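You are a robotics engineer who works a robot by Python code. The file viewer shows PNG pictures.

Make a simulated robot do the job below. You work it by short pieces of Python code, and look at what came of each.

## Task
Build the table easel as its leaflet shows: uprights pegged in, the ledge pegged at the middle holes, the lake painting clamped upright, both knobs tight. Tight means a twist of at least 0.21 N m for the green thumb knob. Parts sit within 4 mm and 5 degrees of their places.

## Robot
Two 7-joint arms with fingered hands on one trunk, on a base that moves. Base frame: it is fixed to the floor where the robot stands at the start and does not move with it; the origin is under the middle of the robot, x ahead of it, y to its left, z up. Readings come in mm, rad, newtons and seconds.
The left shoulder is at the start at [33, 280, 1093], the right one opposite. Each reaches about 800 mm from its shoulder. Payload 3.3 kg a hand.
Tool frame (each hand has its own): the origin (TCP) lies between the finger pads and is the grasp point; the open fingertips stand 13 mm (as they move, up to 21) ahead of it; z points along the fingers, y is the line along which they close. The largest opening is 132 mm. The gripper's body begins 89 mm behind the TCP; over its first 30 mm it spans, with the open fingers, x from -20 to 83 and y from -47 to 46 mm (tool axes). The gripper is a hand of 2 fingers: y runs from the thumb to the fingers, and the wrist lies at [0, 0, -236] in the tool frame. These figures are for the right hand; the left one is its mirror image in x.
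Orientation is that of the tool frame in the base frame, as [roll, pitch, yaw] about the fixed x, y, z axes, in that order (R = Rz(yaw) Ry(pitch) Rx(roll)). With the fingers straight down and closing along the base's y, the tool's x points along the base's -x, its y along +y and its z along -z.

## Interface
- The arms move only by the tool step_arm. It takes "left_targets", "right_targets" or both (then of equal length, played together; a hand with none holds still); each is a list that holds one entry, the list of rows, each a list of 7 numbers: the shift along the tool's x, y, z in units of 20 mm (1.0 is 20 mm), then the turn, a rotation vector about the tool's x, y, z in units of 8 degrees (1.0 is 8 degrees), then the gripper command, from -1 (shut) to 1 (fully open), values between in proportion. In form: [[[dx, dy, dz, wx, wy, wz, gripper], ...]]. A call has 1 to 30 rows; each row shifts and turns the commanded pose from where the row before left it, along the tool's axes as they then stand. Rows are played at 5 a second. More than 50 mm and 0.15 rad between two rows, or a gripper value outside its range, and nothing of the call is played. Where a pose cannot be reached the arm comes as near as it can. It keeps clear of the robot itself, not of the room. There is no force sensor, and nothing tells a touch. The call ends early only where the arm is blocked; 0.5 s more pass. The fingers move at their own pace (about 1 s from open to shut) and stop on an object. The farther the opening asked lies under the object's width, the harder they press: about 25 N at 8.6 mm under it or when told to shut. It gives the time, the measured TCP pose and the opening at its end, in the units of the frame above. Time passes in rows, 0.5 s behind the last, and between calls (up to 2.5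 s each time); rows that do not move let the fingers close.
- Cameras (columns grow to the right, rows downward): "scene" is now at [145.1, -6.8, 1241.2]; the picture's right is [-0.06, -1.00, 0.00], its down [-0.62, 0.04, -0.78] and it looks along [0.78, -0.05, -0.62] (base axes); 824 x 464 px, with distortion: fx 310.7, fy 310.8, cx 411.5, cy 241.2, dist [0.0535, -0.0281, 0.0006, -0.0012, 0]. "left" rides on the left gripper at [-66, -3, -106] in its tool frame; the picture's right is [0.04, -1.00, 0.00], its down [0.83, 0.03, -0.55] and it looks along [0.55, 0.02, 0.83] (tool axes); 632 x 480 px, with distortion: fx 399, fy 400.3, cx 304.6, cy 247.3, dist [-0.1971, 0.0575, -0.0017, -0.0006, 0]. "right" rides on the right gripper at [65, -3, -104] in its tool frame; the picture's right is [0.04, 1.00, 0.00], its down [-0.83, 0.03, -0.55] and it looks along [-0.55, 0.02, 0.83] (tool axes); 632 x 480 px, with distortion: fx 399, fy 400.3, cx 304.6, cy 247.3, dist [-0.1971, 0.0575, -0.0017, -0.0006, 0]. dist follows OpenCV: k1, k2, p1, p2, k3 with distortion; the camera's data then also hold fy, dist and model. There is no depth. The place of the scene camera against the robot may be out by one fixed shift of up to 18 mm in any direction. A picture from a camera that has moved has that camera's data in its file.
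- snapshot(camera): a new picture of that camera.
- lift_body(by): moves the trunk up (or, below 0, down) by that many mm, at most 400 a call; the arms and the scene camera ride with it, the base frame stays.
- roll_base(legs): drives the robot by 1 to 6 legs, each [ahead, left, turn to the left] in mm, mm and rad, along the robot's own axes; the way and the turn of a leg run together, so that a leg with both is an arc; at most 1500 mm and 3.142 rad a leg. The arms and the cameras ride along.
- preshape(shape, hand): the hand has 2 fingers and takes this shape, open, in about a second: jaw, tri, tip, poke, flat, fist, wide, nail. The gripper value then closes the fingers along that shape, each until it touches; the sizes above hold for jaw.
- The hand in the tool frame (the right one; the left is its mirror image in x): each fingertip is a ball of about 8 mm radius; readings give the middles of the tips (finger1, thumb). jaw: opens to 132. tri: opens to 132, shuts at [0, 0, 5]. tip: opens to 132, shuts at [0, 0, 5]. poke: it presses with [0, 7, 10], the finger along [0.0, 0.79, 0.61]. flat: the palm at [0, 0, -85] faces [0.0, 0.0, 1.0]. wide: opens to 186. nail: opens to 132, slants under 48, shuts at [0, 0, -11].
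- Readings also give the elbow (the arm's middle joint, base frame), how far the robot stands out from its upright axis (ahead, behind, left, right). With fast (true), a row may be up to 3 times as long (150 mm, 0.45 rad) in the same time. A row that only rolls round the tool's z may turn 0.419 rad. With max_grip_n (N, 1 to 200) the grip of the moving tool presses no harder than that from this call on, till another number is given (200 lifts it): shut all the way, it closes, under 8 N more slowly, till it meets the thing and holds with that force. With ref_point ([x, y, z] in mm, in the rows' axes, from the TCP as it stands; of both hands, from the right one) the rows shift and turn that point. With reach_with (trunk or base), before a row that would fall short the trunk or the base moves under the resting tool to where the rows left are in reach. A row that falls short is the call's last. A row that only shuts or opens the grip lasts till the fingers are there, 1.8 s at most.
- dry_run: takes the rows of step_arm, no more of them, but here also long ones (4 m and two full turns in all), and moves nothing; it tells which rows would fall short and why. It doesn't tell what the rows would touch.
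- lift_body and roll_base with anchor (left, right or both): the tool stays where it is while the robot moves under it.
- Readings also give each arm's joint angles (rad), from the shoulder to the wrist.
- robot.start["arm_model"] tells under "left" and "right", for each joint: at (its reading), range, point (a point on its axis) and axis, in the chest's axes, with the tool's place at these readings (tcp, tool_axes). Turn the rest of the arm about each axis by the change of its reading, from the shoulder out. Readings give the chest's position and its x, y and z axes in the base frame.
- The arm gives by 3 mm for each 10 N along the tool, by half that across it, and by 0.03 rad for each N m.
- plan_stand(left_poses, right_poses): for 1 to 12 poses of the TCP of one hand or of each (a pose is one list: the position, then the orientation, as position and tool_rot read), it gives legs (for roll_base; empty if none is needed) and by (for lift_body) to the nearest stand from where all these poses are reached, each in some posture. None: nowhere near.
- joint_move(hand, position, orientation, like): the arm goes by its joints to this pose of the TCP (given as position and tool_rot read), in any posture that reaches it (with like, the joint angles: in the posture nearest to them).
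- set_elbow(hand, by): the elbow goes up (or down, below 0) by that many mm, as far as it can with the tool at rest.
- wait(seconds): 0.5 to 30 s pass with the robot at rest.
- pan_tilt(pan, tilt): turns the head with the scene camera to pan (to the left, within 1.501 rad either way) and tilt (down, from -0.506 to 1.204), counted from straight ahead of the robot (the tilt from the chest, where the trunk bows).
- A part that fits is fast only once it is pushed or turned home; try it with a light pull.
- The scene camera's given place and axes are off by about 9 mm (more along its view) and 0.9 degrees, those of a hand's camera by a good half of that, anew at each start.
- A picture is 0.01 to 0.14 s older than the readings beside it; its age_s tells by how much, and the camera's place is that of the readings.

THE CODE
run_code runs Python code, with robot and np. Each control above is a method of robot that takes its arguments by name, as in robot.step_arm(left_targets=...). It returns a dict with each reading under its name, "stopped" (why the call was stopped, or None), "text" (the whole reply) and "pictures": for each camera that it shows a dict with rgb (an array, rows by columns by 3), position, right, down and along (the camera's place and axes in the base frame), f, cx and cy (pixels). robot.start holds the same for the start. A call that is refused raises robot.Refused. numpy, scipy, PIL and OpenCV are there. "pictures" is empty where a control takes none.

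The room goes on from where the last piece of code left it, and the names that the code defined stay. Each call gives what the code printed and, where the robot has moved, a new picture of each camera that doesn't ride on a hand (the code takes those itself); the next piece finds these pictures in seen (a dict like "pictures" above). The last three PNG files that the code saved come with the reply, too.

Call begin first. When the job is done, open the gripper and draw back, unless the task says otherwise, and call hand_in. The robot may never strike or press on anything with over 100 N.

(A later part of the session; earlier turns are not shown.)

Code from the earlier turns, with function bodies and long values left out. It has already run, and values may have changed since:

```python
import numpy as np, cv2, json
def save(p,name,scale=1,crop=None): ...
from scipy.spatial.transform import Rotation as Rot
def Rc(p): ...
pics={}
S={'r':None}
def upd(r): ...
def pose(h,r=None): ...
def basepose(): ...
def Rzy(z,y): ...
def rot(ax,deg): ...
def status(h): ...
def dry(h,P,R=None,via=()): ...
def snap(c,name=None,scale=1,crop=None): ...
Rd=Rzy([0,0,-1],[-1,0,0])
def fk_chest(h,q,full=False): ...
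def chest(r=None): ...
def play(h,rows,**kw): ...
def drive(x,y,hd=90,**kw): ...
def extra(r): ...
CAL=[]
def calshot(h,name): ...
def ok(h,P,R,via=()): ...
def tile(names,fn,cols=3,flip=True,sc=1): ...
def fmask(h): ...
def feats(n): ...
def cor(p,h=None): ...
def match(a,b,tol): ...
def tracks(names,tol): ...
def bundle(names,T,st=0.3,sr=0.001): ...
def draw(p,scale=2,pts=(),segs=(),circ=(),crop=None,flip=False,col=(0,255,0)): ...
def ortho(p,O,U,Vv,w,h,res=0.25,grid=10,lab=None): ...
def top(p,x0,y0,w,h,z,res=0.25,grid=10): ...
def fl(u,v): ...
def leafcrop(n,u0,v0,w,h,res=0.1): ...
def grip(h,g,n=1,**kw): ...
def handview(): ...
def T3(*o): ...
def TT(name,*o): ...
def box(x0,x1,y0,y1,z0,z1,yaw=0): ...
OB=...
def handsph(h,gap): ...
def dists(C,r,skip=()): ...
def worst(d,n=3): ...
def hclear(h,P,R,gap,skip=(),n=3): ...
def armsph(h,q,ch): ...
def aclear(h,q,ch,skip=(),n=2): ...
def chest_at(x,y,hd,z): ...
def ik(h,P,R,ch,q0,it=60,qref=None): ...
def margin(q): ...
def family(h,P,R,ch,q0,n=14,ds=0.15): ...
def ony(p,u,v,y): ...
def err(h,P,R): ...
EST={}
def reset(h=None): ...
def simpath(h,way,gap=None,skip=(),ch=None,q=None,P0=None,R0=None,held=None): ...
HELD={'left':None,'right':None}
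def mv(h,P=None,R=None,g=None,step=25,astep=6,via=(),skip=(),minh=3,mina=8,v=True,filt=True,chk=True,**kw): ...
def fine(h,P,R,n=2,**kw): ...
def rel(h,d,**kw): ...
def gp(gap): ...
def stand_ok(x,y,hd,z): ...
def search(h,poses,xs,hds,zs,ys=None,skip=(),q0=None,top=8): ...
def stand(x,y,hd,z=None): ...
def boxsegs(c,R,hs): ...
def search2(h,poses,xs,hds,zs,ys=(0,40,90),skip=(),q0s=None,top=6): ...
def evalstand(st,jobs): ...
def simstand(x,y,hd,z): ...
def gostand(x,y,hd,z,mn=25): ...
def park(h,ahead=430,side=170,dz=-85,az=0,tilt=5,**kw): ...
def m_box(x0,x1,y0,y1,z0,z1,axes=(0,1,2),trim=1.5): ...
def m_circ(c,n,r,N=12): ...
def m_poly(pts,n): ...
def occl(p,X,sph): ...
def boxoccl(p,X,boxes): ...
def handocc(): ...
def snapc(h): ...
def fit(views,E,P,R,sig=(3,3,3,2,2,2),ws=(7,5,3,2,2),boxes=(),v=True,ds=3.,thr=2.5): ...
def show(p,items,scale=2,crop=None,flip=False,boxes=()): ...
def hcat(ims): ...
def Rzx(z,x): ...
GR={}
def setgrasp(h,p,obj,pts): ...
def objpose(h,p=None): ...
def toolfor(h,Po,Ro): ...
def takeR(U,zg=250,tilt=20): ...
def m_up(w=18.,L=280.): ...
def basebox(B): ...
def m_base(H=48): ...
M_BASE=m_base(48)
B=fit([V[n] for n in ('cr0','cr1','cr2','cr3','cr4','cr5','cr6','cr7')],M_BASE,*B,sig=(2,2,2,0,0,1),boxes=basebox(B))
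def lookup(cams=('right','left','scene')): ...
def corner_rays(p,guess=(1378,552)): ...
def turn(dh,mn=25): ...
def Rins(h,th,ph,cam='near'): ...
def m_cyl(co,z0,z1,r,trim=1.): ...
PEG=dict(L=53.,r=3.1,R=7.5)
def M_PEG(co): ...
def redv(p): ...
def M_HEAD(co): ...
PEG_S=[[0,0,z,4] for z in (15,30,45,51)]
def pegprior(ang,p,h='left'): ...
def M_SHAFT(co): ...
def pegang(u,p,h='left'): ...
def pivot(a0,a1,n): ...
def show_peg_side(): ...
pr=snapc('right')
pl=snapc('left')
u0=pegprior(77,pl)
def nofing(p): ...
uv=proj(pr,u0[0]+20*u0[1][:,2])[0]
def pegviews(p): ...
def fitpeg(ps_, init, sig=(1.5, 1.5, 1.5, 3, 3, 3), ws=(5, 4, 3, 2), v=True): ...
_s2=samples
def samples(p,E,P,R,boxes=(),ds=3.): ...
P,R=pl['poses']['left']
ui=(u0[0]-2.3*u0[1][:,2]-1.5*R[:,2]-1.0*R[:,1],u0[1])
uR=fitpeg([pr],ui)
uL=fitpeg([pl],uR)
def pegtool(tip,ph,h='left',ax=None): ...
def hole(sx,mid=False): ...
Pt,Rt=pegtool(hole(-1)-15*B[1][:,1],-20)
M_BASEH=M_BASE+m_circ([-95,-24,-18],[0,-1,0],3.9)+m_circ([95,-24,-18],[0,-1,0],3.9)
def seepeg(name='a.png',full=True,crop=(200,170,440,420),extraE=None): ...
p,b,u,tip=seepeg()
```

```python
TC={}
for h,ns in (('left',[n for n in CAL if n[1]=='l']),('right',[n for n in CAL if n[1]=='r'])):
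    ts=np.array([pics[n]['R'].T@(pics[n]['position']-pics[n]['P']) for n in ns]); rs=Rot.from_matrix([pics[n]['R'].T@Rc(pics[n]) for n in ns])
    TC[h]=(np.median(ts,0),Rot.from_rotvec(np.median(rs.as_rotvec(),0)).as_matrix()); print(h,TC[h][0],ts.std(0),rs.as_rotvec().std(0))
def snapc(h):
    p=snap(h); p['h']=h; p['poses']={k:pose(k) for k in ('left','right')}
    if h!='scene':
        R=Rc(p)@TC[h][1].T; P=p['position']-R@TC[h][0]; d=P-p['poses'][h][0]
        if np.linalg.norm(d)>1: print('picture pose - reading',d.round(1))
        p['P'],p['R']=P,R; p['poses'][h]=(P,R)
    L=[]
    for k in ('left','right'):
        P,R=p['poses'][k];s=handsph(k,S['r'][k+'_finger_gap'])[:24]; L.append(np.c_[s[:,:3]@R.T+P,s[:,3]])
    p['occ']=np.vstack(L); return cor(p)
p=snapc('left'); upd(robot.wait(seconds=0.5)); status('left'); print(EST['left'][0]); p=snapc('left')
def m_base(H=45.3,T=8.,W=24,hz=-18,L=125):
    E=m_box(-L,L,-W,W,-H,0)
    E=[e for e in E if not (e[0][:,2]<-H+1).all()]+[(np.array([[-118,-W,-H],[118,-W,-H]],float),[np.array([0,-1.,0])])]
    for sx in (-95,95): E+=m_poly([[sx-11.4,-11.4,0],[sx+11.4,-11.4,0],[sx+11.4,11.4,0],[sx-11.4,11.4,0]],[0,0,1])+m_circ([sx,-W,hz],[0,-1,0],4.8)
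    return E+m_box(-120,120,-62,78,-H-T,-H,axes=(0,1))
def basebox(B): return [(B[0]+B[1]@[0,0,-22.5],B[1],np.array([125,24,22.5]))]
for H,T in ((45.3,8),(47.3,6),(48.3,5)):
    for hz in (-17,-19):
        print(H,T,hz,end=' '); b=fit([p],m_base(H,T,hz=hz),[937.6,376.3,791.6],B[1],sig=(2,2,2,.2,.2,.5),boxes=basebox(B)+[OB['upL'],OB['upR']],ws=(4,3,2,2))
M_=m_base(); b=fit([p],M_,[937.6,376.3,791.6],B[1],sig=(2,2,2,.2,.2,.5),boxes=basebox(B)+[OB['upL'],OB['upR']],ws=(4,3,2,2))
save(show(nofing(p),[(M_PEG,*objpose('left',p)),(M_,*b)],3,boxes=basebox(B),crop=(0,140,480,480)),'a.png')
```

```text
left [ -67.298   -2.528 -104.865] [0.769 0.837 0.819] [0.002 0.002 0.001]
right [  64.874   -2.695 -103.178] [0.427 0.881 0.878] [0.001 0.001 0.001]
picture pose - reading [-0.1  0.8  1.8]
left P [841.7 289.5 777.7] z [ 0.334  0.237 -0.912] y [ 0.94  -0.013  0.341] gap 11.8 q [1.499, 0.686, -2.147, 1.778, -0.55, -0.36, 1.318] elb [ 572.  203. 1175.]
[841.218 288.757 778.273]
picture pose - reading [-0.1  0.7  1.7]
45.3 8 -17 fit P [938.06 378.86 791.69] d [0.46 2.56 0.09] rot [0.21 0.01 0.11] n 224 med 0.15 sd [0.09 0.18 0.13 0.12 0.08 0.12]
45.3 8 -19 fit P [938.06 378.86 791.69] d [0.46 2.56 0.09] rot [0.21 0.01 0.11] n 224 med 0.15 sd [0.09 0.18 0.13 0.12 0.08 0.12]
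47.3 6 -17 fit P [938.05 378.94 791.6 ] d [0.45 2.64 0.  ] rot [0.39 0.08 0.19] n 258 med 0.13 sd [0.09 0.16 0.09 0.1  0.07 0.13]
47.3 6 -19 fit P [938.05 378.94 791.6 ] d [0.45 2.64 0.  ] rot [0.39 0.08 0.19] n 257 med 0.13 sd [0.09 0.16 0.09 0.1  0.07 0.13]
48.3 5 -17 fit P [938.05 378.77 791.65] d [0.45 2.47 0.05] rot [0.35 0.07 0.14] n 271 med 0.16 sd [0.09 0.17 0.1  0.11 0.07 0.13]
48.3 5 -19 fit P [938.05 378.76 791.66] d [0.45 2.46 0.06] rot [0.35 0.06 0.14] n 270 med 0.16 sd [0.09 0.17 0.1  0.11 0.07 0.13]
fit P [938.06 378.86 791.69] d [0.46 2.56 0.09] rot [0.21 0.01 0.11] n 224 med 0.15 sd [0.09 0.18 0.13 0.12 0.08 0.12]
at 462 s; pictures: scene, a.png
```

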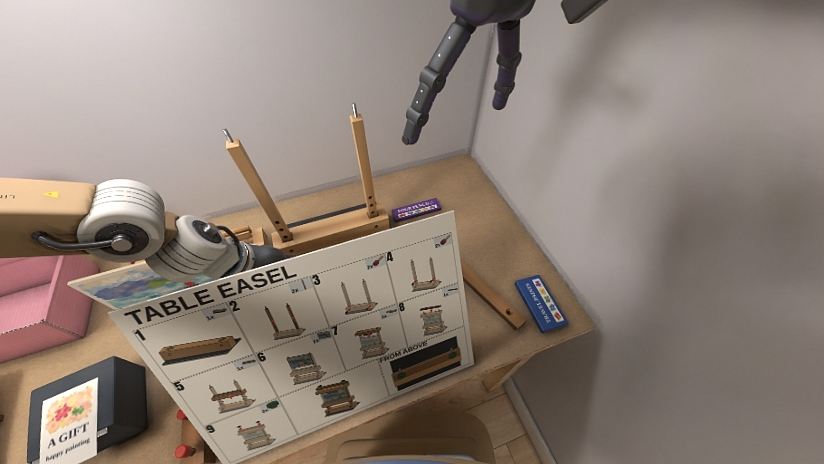

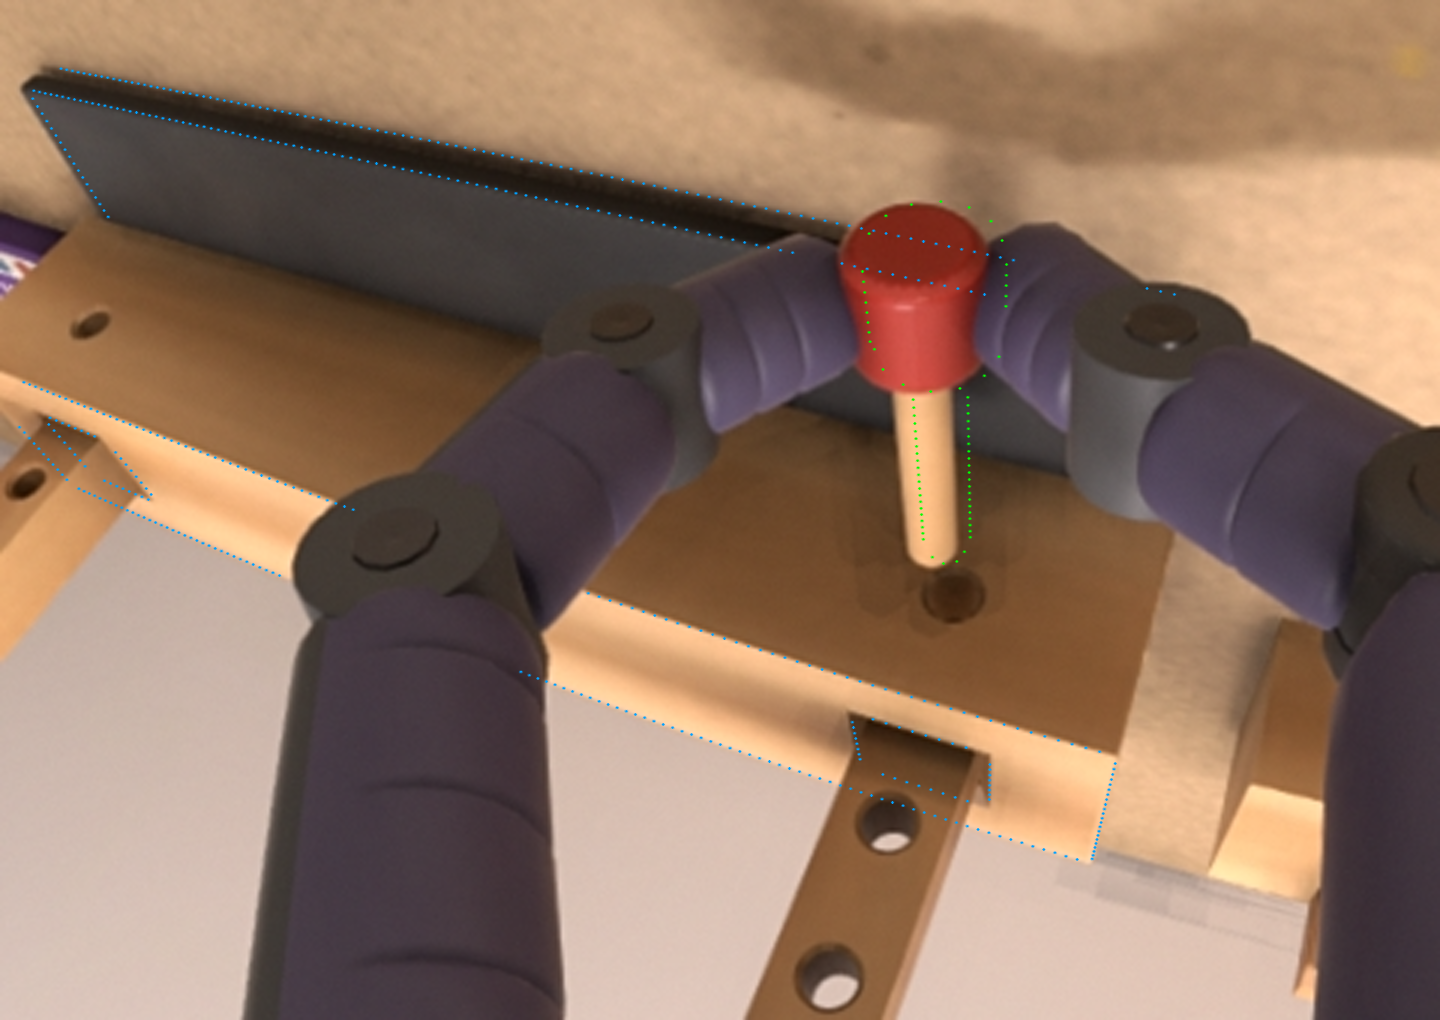

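```python
TC['left']=(np.array([-66.4,-2.7,-105.6]),TC['left'][1]); TC['right']=(np.array([65,-2.8,-103.7]),TC['right'][1])
def basebox(B): return [(B[0]+B[1]@[0,0,-24],B[1],np.array([121,20,21.]))]
p=snapc('left')
for H,T in ((45.3,8),(46.3,7),(47.3,6),(48.3,5)):
    print(H,T,end=' '); b=fit([p],m_base(H,T),b[0],B[1],sig=(2,2,2,.2,.2,.5),boxes=basebox(b),ws=(4,3,2,2))
M_BASE=m_base(47.3,6)
b=fit([p],M_BASE,b[0],B[1],sig=(2,2,2,.2,.2,.5),boxes=basebox(b),ws=(4,3,2,2))
for sx in (-95,95):
    hf=fit([p],m_circ([sx,-24,-18],[0,-1,0],4.8,16),*b,sig=(2,0,2,0,0,0),ws=(3,2,2),thr=1); print('hole offset',b[1].T@(hf[0]-b[0]))
P,R=p['poses']['left']; u0=objpose('left',p)
u=fitpeg([p],(u0[0]+2*R[:,1],u0[1]),sig=(1.5,1.5,1.5,2,2,2),ws=(7,5,3,2)); print(pegang(u,p)); setgrasp('left',p,u,PEG_S)
print('tip in base',b[1].T@(u[0]+PEG['L']*u[1][:,2]-b[0]),'axis',b[1].T@u[1][:,2])
save(show(nofing(p),[(M_PEG,*u),(M_BASE,*b)],3,boxes=basebox(b),crop=(0,140,480,480)),'a.png')
```

```text
picture pose - reading [0.4 0.  0.9]
45.3 8 fit P [938.1  378.9  791.64] d [ 0.04  0.04 -0.06] rot [0.22 0.   0.1 ] n 394 med 0.23 sd [0.07 0.13 0.09 0.1  0.05 0.1 ]
46.3 7 fit P [938.09 379.05 791.5 ] d [-0.01  0.15 -0.13] rot [0.23 0.08 0.15] n 376 med 0.2 sd [0.07 0.15 0.09 0.1  0.06 0.11]
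47.3 6 fit P [938.09 378.96 791.57] d [-0.   -0.09  0.07] rot [0.34 0.07 0.17] n 316 med 0.15 sd [0.07 0.15 0.09 0.1  0.06 0.11]
48.3 5 fit P [938.1  378.72 791.66] d [ 0.01 -0.24  0.09] rot [0.28 0.02 0.05] n 352 med 0.25 sd [0.07 0.15 0.09 0.1  0.05 0.11]
fit P [938.09 378.94 791.58] d [-0.01  0.23 -0.08] rot [0.34 0.07 0.16] n 317 med 0.15 sd [0.07 0.15 0.09 0.1  0.06 0.11]
fit P [938.2  378.94 791.6 ] d [0.12 0.   0.01] rot [-0. -0. -0.] n 15 med 0.29 sd [0.18 0.   0.19 0.   0.   0.  ]
hole offset [0.115 0.001 0.013]
fit P [938.97 378.94 791.05] d [ 0.88  0.   -0.53] rot [ 0.  0. -0.] n 15 med 0.48 sd [0.52 0.   0.39 0.   0.   0.  ]
hole offset [ 0.881  0.004 -0.531]
fit P [844.33 288.64 776.06] d [-0.5   0.74  1.17] rot [ 0.3 -0.   0.1] n 70 med 0.32 sd [0.24 0.59 0.56 0.48 2.   0.24]
(array([-1.5,  1.2, -2.1]), np.float64(76.5), np.float64(-0.3))
grasp [-1.5  1.2  2.9] ball centre in part [-1.2  1.7  2. ]
tip in base [-93.046 -39.427 -15.021] axis [-0.     1.     0.001]
at 462 s; pictures: a.png
```

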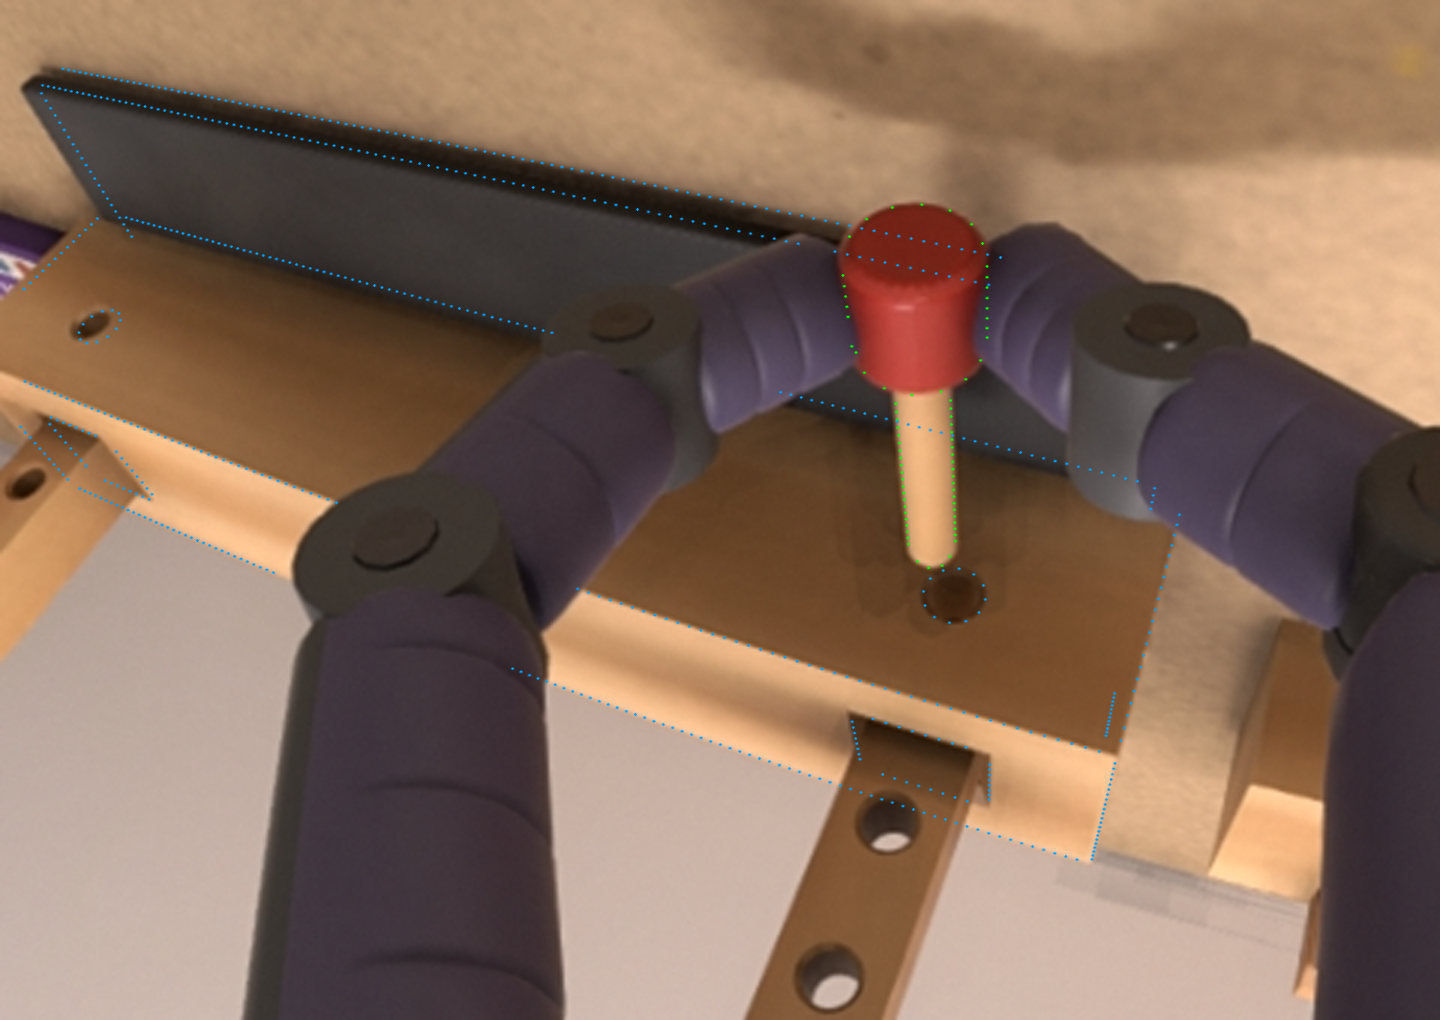

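```python
M_BASE=m_base(46,7.3)
LASTB={'d':b[0]-B[0]}
def seepeg(name='a.png',crop=(220,170,420,420),E=None,refit=True):
    p=snapc('left'); b0=(B[0]+LASTB['d'],B[1]); E=E or M_BASE
    b=fit([p],E,*b0,sig=(1.5,1.5,1.5,.15,.15,.3),boxes=basebox(b0),ws=(5,4,3,2),v=False); LASTB['d']=b[0]-B[0]
    u=objpose('left',p)
    if refit: u=fitpeg([p],u,sig=(.5,.5,.5,2,2,2),v=False)
    tip=b[1].T@(u[0]+PEG['L']*u[1][:,2]-b[0]); print('base d',LASTB['d'].round(1),'peg',pegang(u,p),'tip',tip.round(1),'axis',b[1].T@u[1][:,2])
    save(hcat([show(nofing(p),[(M_PEG,*u),(E,*b)],1.5,boxes=basebox(b)),draw(p,3,crop=crop)]),name); return p,b,u,tip
rel('left',B[1]@[-1.9,12,-3],step=4,filt=False,minh=0)
p,b,u,tip=seepeg()
```

```text
Traceback (most recent call last):
  File "code87", line 11, in <module>
    rel('left',B[1]@[-1.9,12,-3],step=4,filt=False,minh=0)
    ~~~^^^^^^^^^^^^^^^^^^^^^^^^^^^^^^^^^^^^^^^^^^^^^^^^^^^
  File "code31", line 51, in rel
    def rel(h,d,**kw): return mv(h,EST[h][0]+np.array(d,float),None,**kw)
                              ~~^^^^^^^^^^^^^^^^^^^^^^^^^^^^^^^^^^^^^^^^^
  File "code31", line 34, in mv
    if s['hand'][0][1]<minh or s['arm'][0][1]<mina: raise Exception('clearance '+str(s))
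                                                    ^^^^^^^^^^^^^^^^^^^^^^^^^^^^^^^^^^^^
Exception: clearance {'hand': [('base', -2.9, 37), ('foot', 17.1, 9), ('table', 18.7, 9)], 'arm': [('leaf', 27.4, 14), ('gusL', 56.3, 14)], 'err': np.float64(0.0), 'margin': np.float64(0.42), 'q': array([ 1.485,  0.673, -2.149,  1.706, -0.533, -0.31 ,  1.286])}
at 462 s; pictures: none, as the robot has not moved
```

```python
HELD['left']=None
rel('left',B[1]@[-1.9,12,-3],step=4,filt=False,minh=0)
p,b,u,tip=seepeg()
```

```text
left at [839.8 300.9 776.2] dev [0.4 0.1 0.9] [-0. -1. -3.] gap 11.8 q [ 1.49  0.68 -2.14  1.73 -0.54 -0.32  1.29] arm [('leaf', 25.0, 14)]
picture pose - reading [ 1.2  0.7 -1.1]
base d [ 1.2  2.5 -2.2] peg (array([-1.7,  1.2, -2.2]), np.float64(76.5), np.float64(-0.3)) tip [-94.7 -27.5 -17.3] axis [-0.     1.     0.004]
at 463 s; pictures: scene, a.png
```

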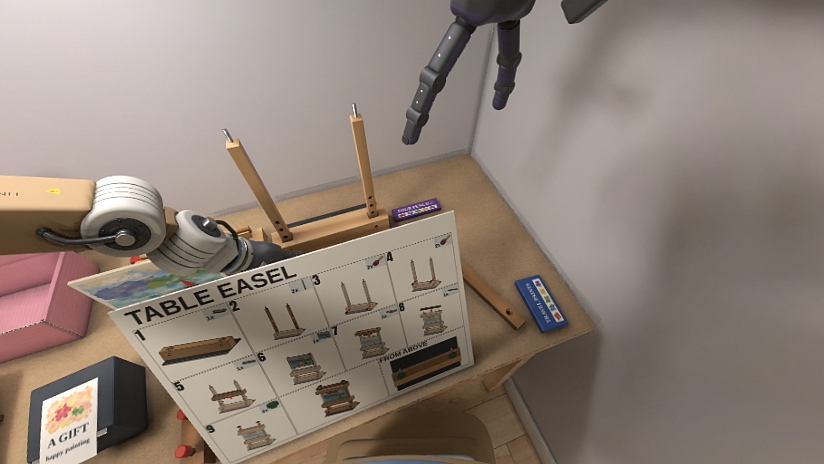

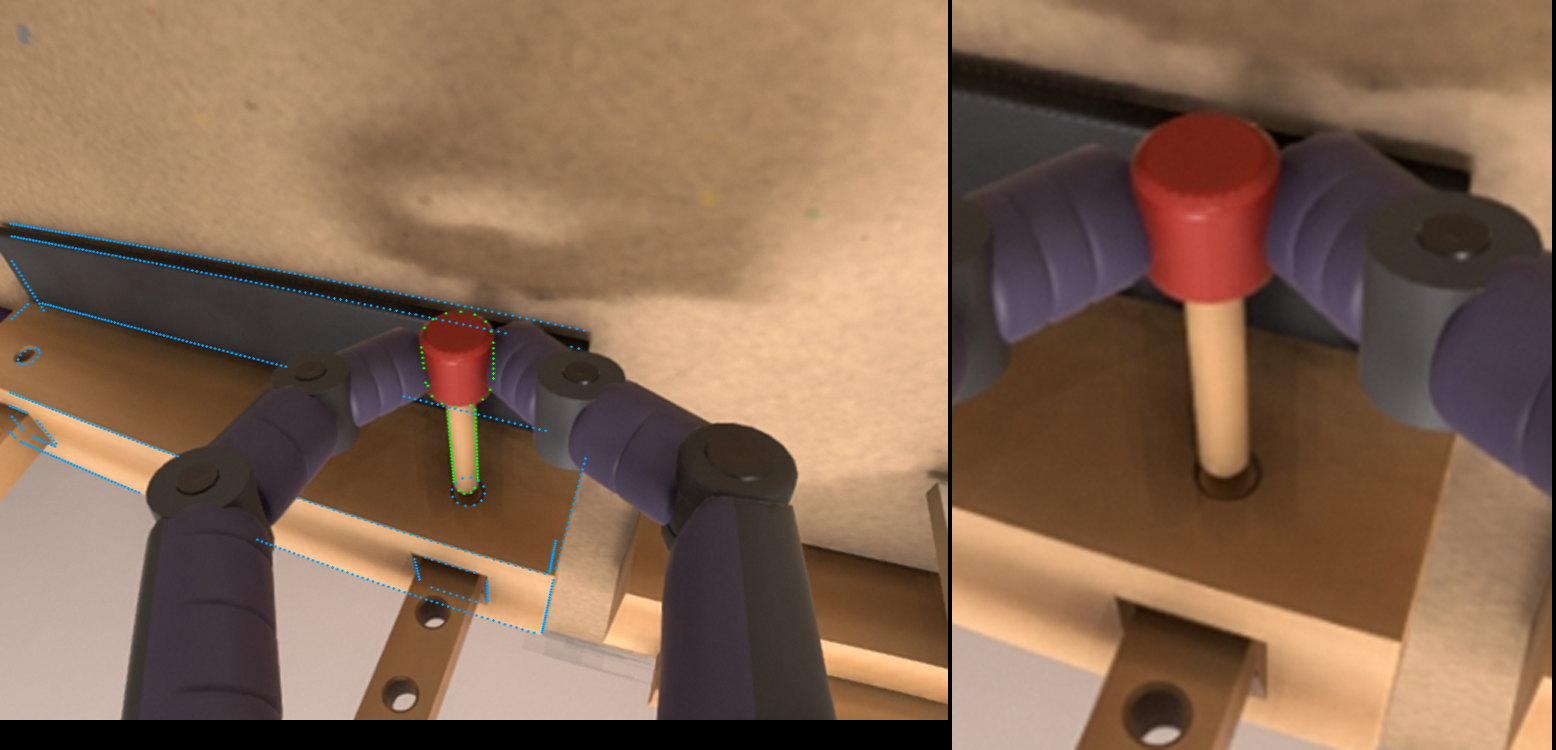

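```python
rel('left',B[1]@[-0.3,10,-0.6],step=2,filt=False,minh=0)
p,b,u,tip=seepeg(refit=False)
```

```text
left at [838.7 310.2 775.3] dev [-0.5 -0.6  0.6] [ 1. -1. -1.] gap 11.8 q [ 1.49  0.68 -2.14  1.69 -0.54 -0.29  1.27] arm [('leaf', 34.1, 14)]
picture pose - reading [ 1.1 -0.7 -0.2]
base d [ 0.9  1.7 -1.7] peg (array([-1.5,  1.2, -2.1]), np.float64(76.5), np.float64(-0.3)) tip [-95.7 -19.3 -17.5] axis [-0.007  1.     0.003]
at 465 s; pictures: scene, a.png
```

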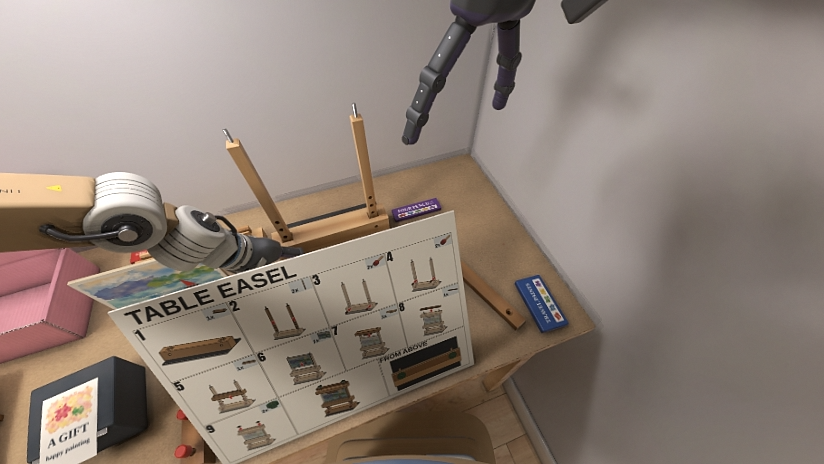

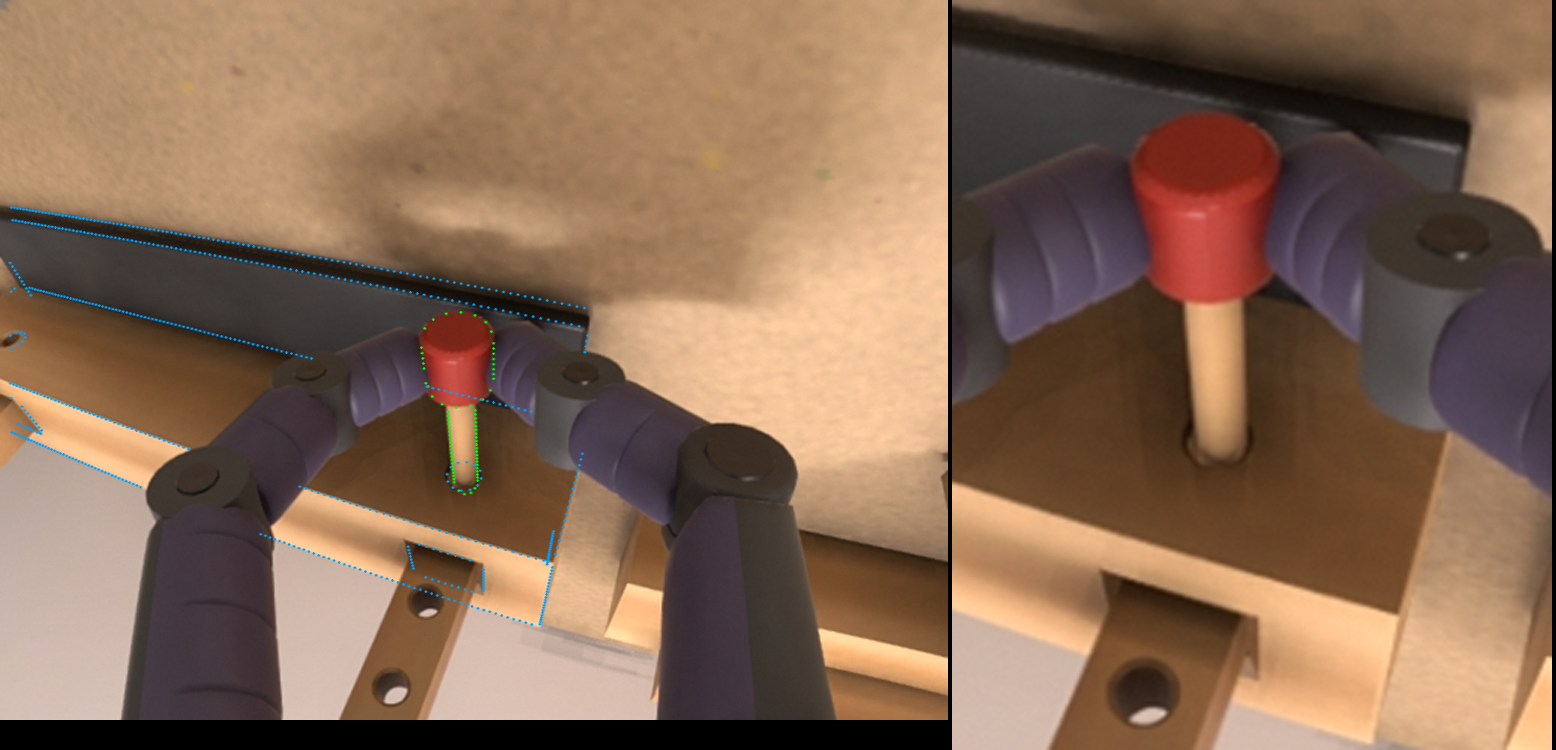

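```python
for i in range(7):
    d=rel('left',B[1]@[0.1,5 if i<6 else 3,0],step=2,filt=False,minh=-1)
    p,b,u,tip=seepeg(refit=False)
    if d[1]<-2.2: break
```

```text
left at [840.2 315.9 774.6] dev [ 0.8  0.2 -0.1] [ 2. -1. -3.] gap 11.8 q [ 1.49  0.67 -2.14  1.66 -0.54 -0.27  1.26] arm [('leaf', 39.1, 14)]
picture pose - reading [-1.1 -0.6 -0.9]
base d [-0.4  1.8 -1.6] peg (array([-1.5,  1.2, -2.1]), np.float64(76.5), np.float64(-0.3)) tip [-95.3 -13.2 -18.9] axis [-0.002  1.     0.004]
left at [838.4 321.  775.7] dev [-1.2  0.2  1. ] [ 2. -1. -3.] gap 11.7 q [ 1.49  0.67 -2.13  1.64 -0.54 -0.26  1.25] arm [('leaf', 44.3, 14)]
picture pose - reading [ 1.6 -0.4 -1.4]
base d [ 1.   1.9 -1.7] peg (array([-1.5,  1.2, -2.1]), np.float64(76.5), np.float64(-0.3)) tip [-95.9  -8.  -18.3] axis [-0.003  1.     0.004]
left at [839.4 325.9 774.1] dev [-0.3  0.2 -0.6] [ 2. -1. -3.] gap 11.7 q [ 1.49  0.67 -2.13  1.62 -0.54 -0.24  1.25] arm [('leaf', 49.5, 14)]
picture pose - reading [-0.1 -2.5  0.9]
base d [ 0.4  0.4 -1.9] peg (array([-1.5,  1.2, -2.1]), np.float64(76.5), np.float64(-0.3)) tip [-95.9  -3.1 -17.9] axis [0.003 1.    0.002]
left at [838.8 329.5 775.2] dev [-1.  -1.2  0.5] [ 2. -1. -3.] gap 11.8 q [ 1.49  0.66 -2.13  1.6  -0.54 -0.22  1.24] arm [('leaf', 51.6, 13)]
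base d [ 0.4  2.6 -1.9] peg (array([-1.5,  1.2, -2.1]), np.float64(76.5), np.float64(-0.3)) tip [-95.8   0.7 -18. ] axis [0.001 1.    0.002]
left at [839.3 334.3 774. ] dev [-0.7 -1.5 -0.7] [ 2. -1. -3.] gap 11.8 q [ 1.49  0.66 -2.13  1.58 -0.54 -0.21  1.23] arm [('leaf', 55.5, 13)]
picture pose - reading [ 0.1 -0.7  0.7]
base d [ 0.1  1.6 -2.1] peg (array([-1.5,  1.2, -2.1]), np.float64(76.5), np.float64(-0.3)) tip [-95.6   5.5 -17.9] axis [0.001 1.    0.   ]
left at [839.9 337.4 775.4] dev [-0.2 -3.3  0.7] [-4. -1. -7.] gap 12.4 q [ 1.49  0.65 -2.12  1.55 -0.54 -0.18  1.22] arm [('leaf', 60.1, 13)]
picture pose - reading [ 0.7  1.6 -1.2]
base d [ 1.1  2.9 -2.9] peg (array([-1.5,  1.2, -2.1]), np.float64(76.5), np.float64(-0.3)) tip [-95.3  10.1 -17.7] axis [ 0.007  1.    -0.001]
at 470 s; pictures: scene, a.png
```

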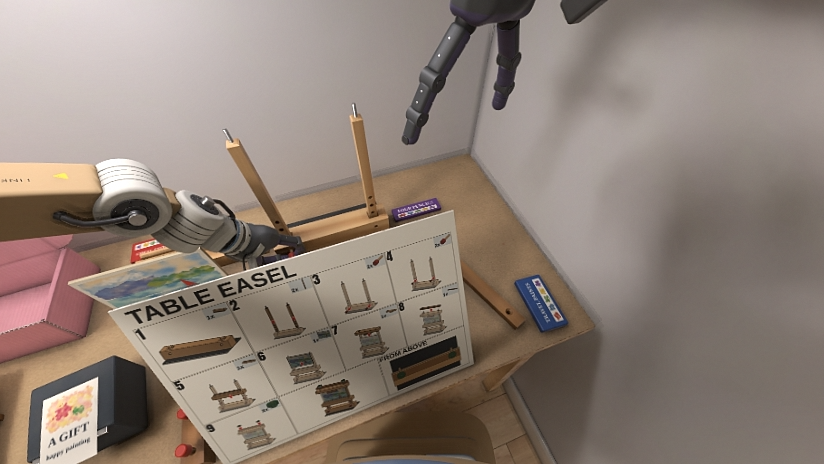

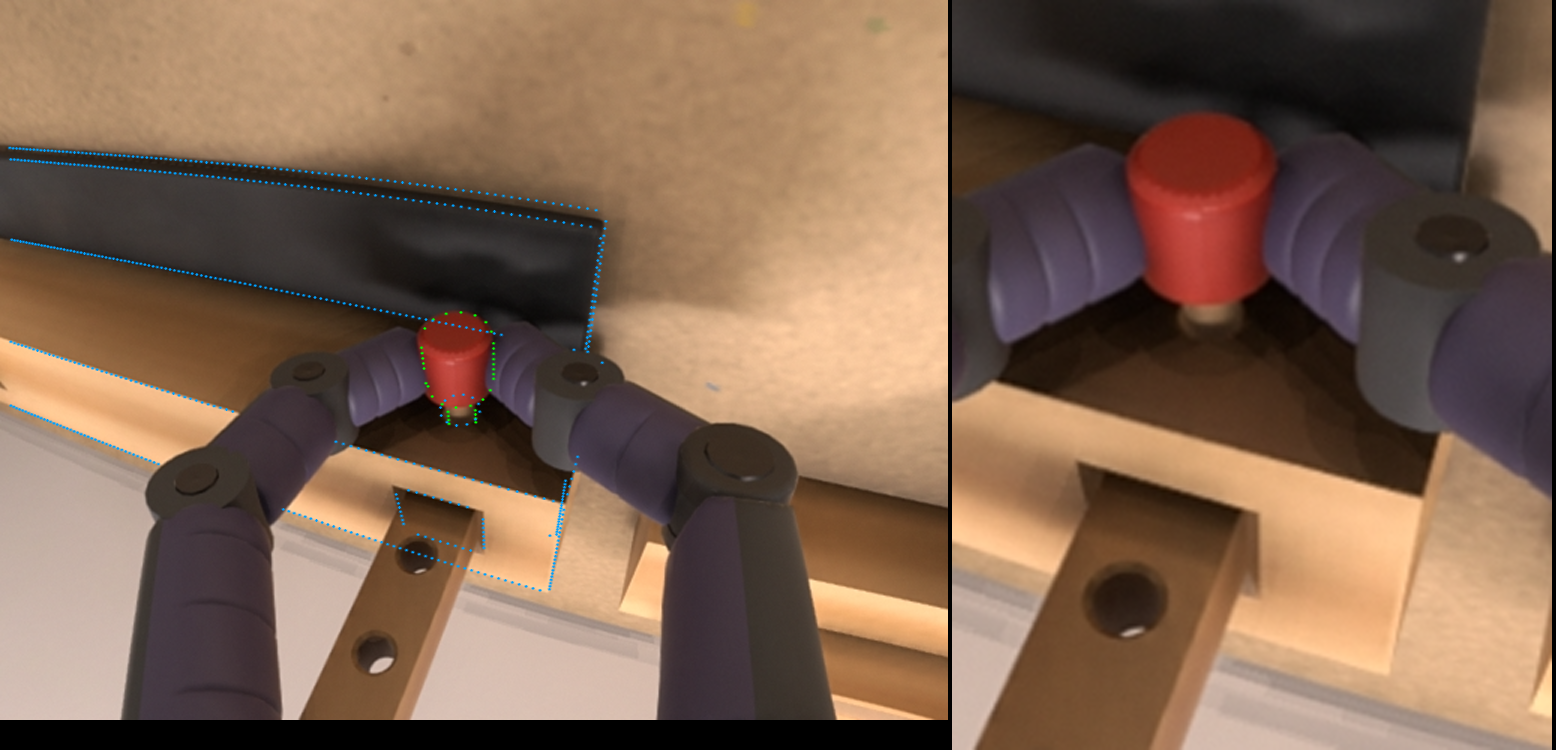

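```python
def basecheck():
    ps=snapc('scene'); b=fit([ps],M_BASE,*B,sig=(3,3,0.3,.05,.05,1.5),boxes=basebox(B)+[OB['leaf']],v=False)
    return (b[0]-B[0]).round(1), round(np.degrees(np.arctan2(b[1][1,0],b[1][0,0])),2)
print(basecheck())
for i in range(2):
    d=rel('left',B[1]@[0,2,0],step=1,filt=False,minh=-1)
    p,b,u,tip=seepeg(refit=False); print(basecheck())
```

```text
(array([-1.4, -6.4, -0.1]), np.float64(-0.74))
left at [839.7 341.8 776.8] dev [-0.5 -1.   2.1] [-2. -1. -5.] gap 12.4 q [ 1.49  0.65 -2.12  1.54 -0.55 -0.18  1.22] arm [('upL', 61.0, 14)]
picture pose - reading [ 1.2 -0.4 -1.4]
base d [ 1.   2.2 -1.9] peg (array([-1.5,  1.2, -2.1]), np.float64(76.5), np.float64(-0.3)) tip [-95.   13.1 -17.5] axis [ 0.006  1.    -0.001]
(array([-1.5, -6.4, -0.1]), np.float64(-0.79))
Traceback (most recent call last):
  File "code91", line 7, in <module>
    d=rel('left',B[1]@[0,2,0],step=1,filt=False,minh=-1)
  File "code31", line 51, in rel
    def rel(h,d,**kw): return mv(h,EST[h][0]+np.array(d,float),None,**kw)
                              ~~^^^^^^^^^^^^^^^^^^^^^^^^^^^^^^^^^^^^^^^^^
  File "code31", line 34, in mv
    if s['hand'][0][1]<minh or s['arm'][0][1]<mina: raise Exception('clearance '+str(s))
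                                                    ^^^^^^^^^^^^^^^^^^^^^^^^^^^^^^^^^^^^
Exception: clearance {'hand': [('base', -2.5, 9), ('foot', 13.0, 9), ('upL', 17.3, 1)], 'arm': [('upL', 56.8, 14), ('leaf', 67.5, 13)], 'err': np.float64(0.0), 'margin': np.float64(0.44), 'q': array([ 1.479,  0.633, -2.121,  1.507, -0.54 , -0.161,  1.217])}
at 471 s; pictures: scene, a.png
```

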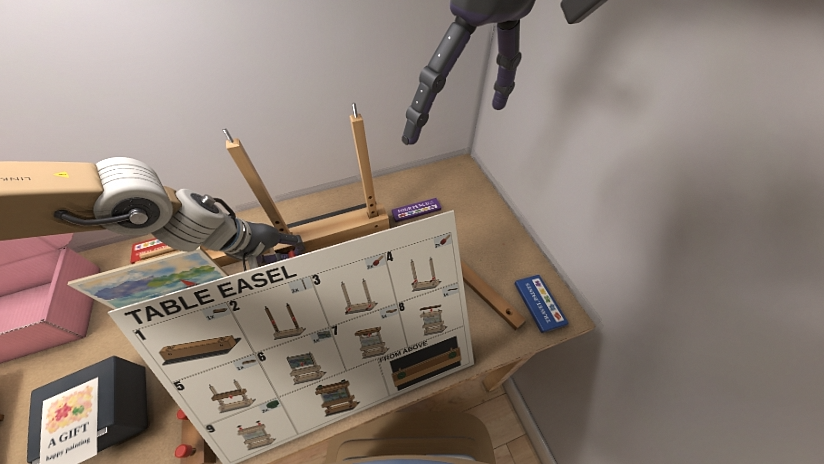

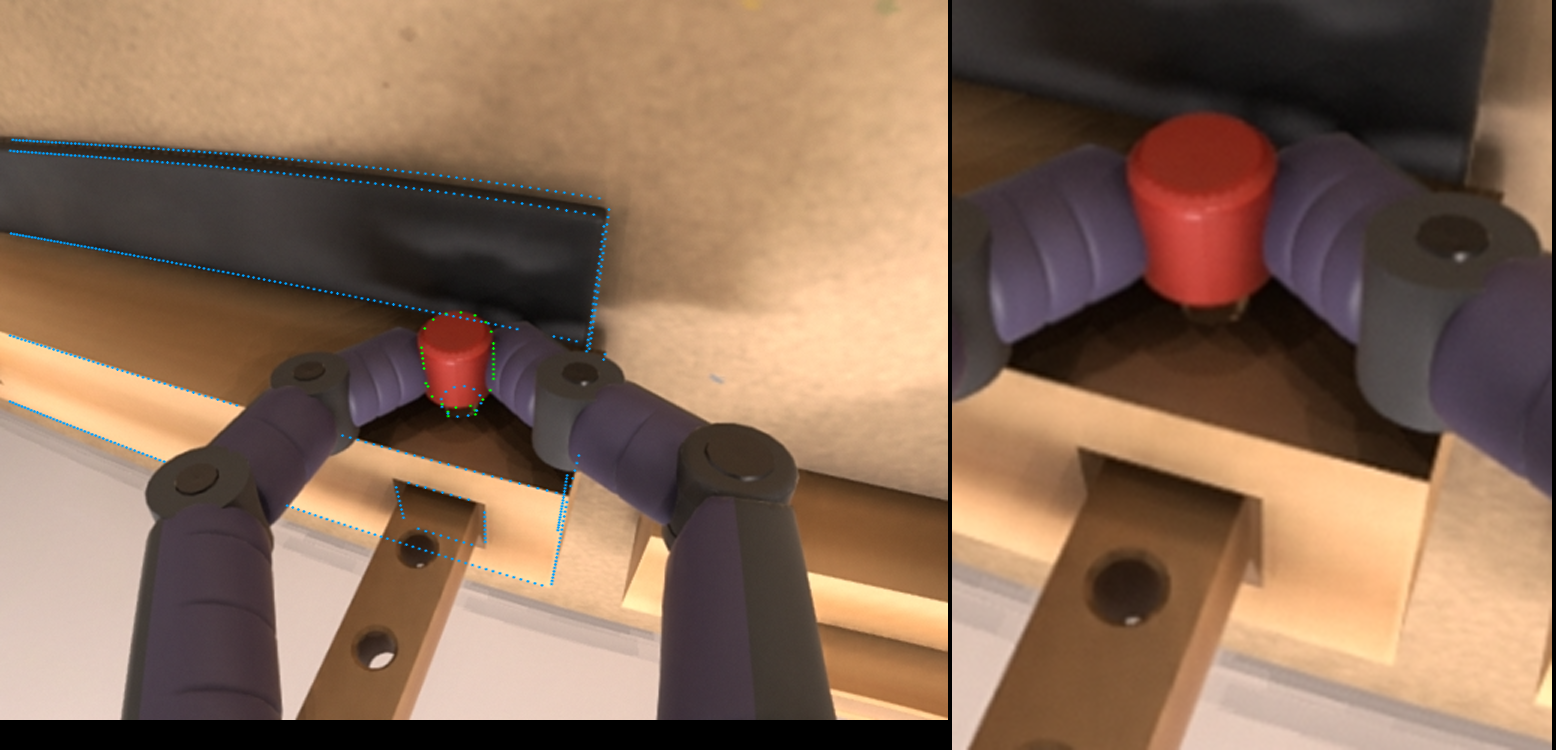

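```python
d=rel('left',B[1]@[0,3,0],step=1,filt=False,chk=False)
p,b,u,tip=seepeg(refit=False)
grip('left',gp(28))
rel('left',B[1]@[0,-32,0],step=8,filt=False,chk=False)
p=snapc('left'); b0=(B[0]+LASTB['d'],B[1]); b=fit([p],M_BASE,*b0,sig=(1.5,1.5,1.5,.15,.15,.3),boxes=basebox(b0),ws=(5,4,3,2))
def pegin(b,sx,mid=False,gap=0.):
    return b[0]+b[1]@(np.array([sx*95,-9,38.] if mid else [sx*95,-24,-18.])-[0,PEG['H']+gap,0]), b[1]@Rzx([0,1,0],[1,0,0])
def headgap(p,b,sx,mid=False,g0=2.):
    u0=pegin(b,sx,mid,g0); u=fit([redv(nofing(p))],M_HEAD,*u0,sig=(.3,4,.3,0,0,0),ws=(8,5,3,2),v=False)
    return g0-(b[1].T@(u[0]-u0[0]))[1],u
g,u=headgap(p,b,-1); print('head gap',g)
save(hcat([show(nofing(p),[(M_HEAD,*u),(M_BASE,*b)],1.5,boxes=basebox(b)),draw(p,3,crop=(220,170,420,420))]),'a.png')
```

```text
left at [839.6 344.6 775.9] dev [-0.6 -1.2  1.2] [-2. -3. -5.] gap 12.5 q [ 1.48  0.64 -2.12  1.52 -0.54 -0.16  1.22] arm [('upL', 59.4, 14)]
picture pose - reading [ 0.6 -0.7 -1. ]
base d [ 0.5  1.6 -2.4] peg (array([-1.5,  1.2, -2.1]), np.float64(76.5), np.float64(-0.3)) tip [-95.   15.8 -17.7] axis [ 0.006  1.    -0.002]
left at [839.6 313.4 773.5] dev [-0.3 -0.4 -1.2] [-2. -1. -3.] gap 28.6 q [ 1.5   0.67 -2.15  1.67 -0.53 -0.27  1.27] arm [('leaf', 37.3, 14)]
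picture pose - reading [ 1.5  1.2 -0.2]
fit P [939.25 379.22 790.29] d [1.21 1.15 0.51] rot [ 0.09  0.02 -0.08] n 367 med 0.31 sd [0.06 0.11 0.08 0.09 0.05 0.08]
head gap 6.394472918873797
at 475 s; pictures: scene, a.png
```

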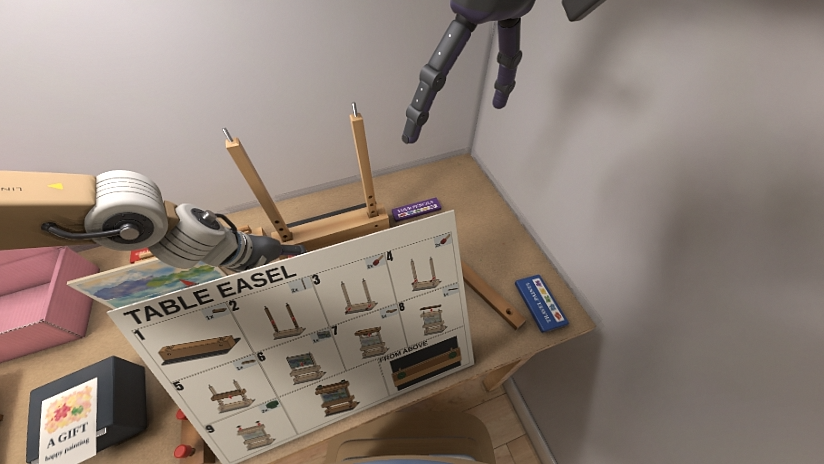

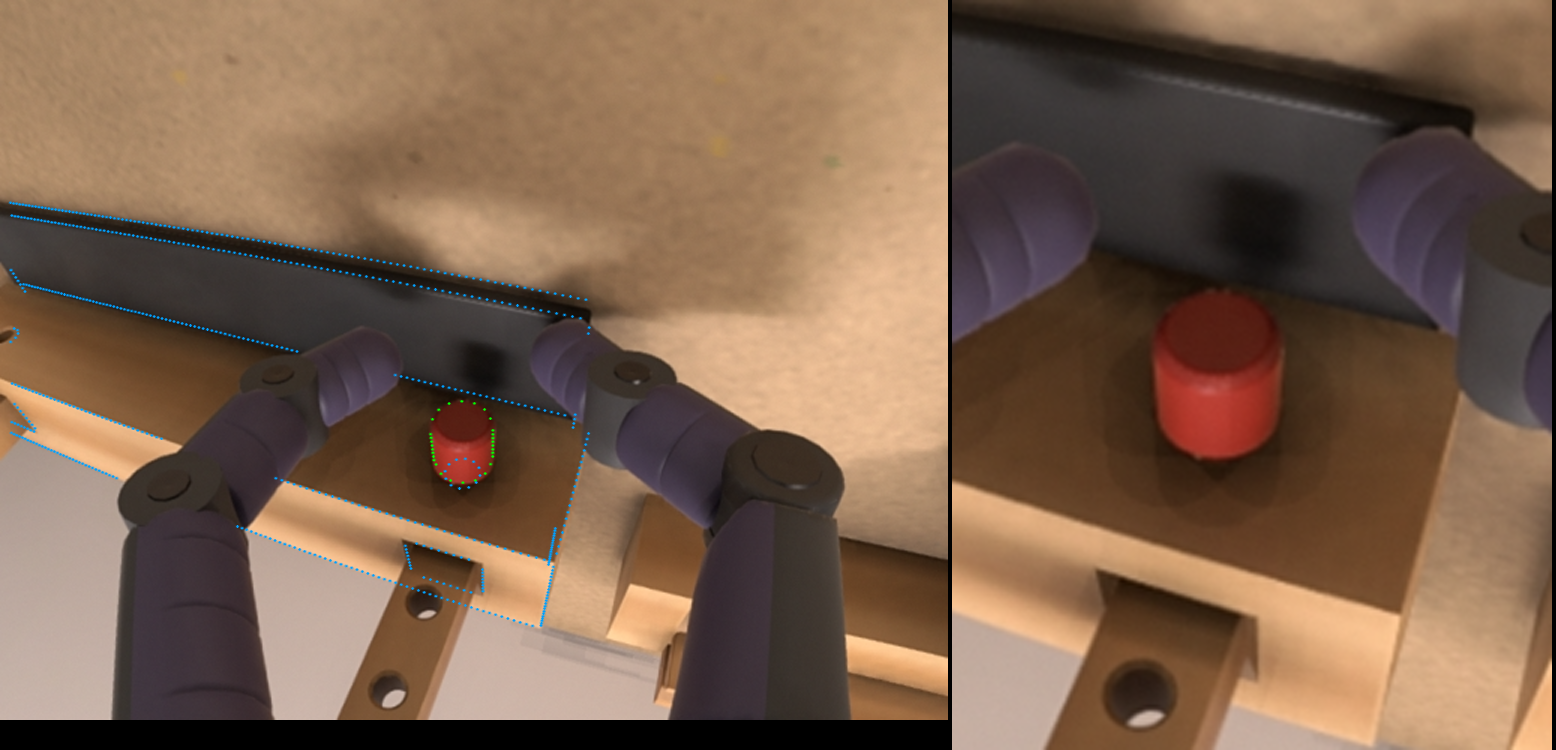

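```python
def ballpos(E=None):
    p=snapc('left'); b0=(B[0]+LASTB['d'],B[1]); b=fit([p],E or M_BASE,*b0,sig=(1.5,1.5,1.5,.15,.15,.3),boxes=basebox(b0),ws=(5,4,3,2),v=False); LASTB['d']=b[0]-B[0]
    P,R=p['poses']['left']; return p,b,b[1].T@(P+5*R[:,2]-b[0])
grip('left',-1,max_grip_n=200)
p,b,c=ballpos(); print(c)
rel('left',B[1]@[-95-c[0],-56-c[1],-18.5-c[2]],step=3,filt=False,chk=False)
cy=-56; ims=[]
for i in range(7):
    d=rel('left',B[1]@[0,2,0],step=1,filt=False,chk=False,v=False); cy+=2
    p,b,c=ballpos(); print('cmd',cy,'seen',c.round(1),'dev',d.round(1),'base',LASTB['d'].round(1),np.degrees(np.arctan2(b[1][1,0],b[1][0,0])).round(2)); ims.append(p)
    if cy-c[1]>3.2: break
save(hcat([draw(x,2.5,crop=(220,170,420,420)) for x in ims[::2]]),'a.png')
```

```text
picture pose - reading [ 1.4  1.2 -0.2]
[-95.53  -64.438 -21.309]
left at [841.3 321.1 777.4] dev [ 0.8 -1.1 -0.1] [-4. -1. -3.] gap 0.0 q [ 1.5   0.66 -2.14  1.64 -0.54 -0.24  1.26] arm [('leaf', 44.7, 14)]
picture pose - reading [-0.7  0.  -1.6]
cmd -54 seen [-94.9 -54.5 -18.3] dev [ 0.8 -0.3 -0.5] base [ 0.2  2.  -3. ] -0.59
cmd -52 seen [-95.4 -52.5 -18.7] dev [-0.1 -0.9 -0.7] base [ 0.5  1.4 -1.8] -0.6
picture pose - reading [ 2.  -2.5 -0. ]
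cmd -50 seen [-95.2 -50.4 -18.7] dev [-1.3  0.8 -0.7] base [ 1.   1.  -1.1] -0.35
cmd -48 seen [-95.6 -49.9 -19.2] dev [-0.2 -1.9 -1.4] base [ 1.1  2.2 -0.8] -0.41
picture pose - reading [ 1.4  0.6 -1.7]
cmd -46 seen [-95.5 -49.2 -19. ] dev [-0.1 -2.8 -1.3] base [ 2.   3.1 -3.1] -0.48
at 482 s; pictures: scene, a.png
```

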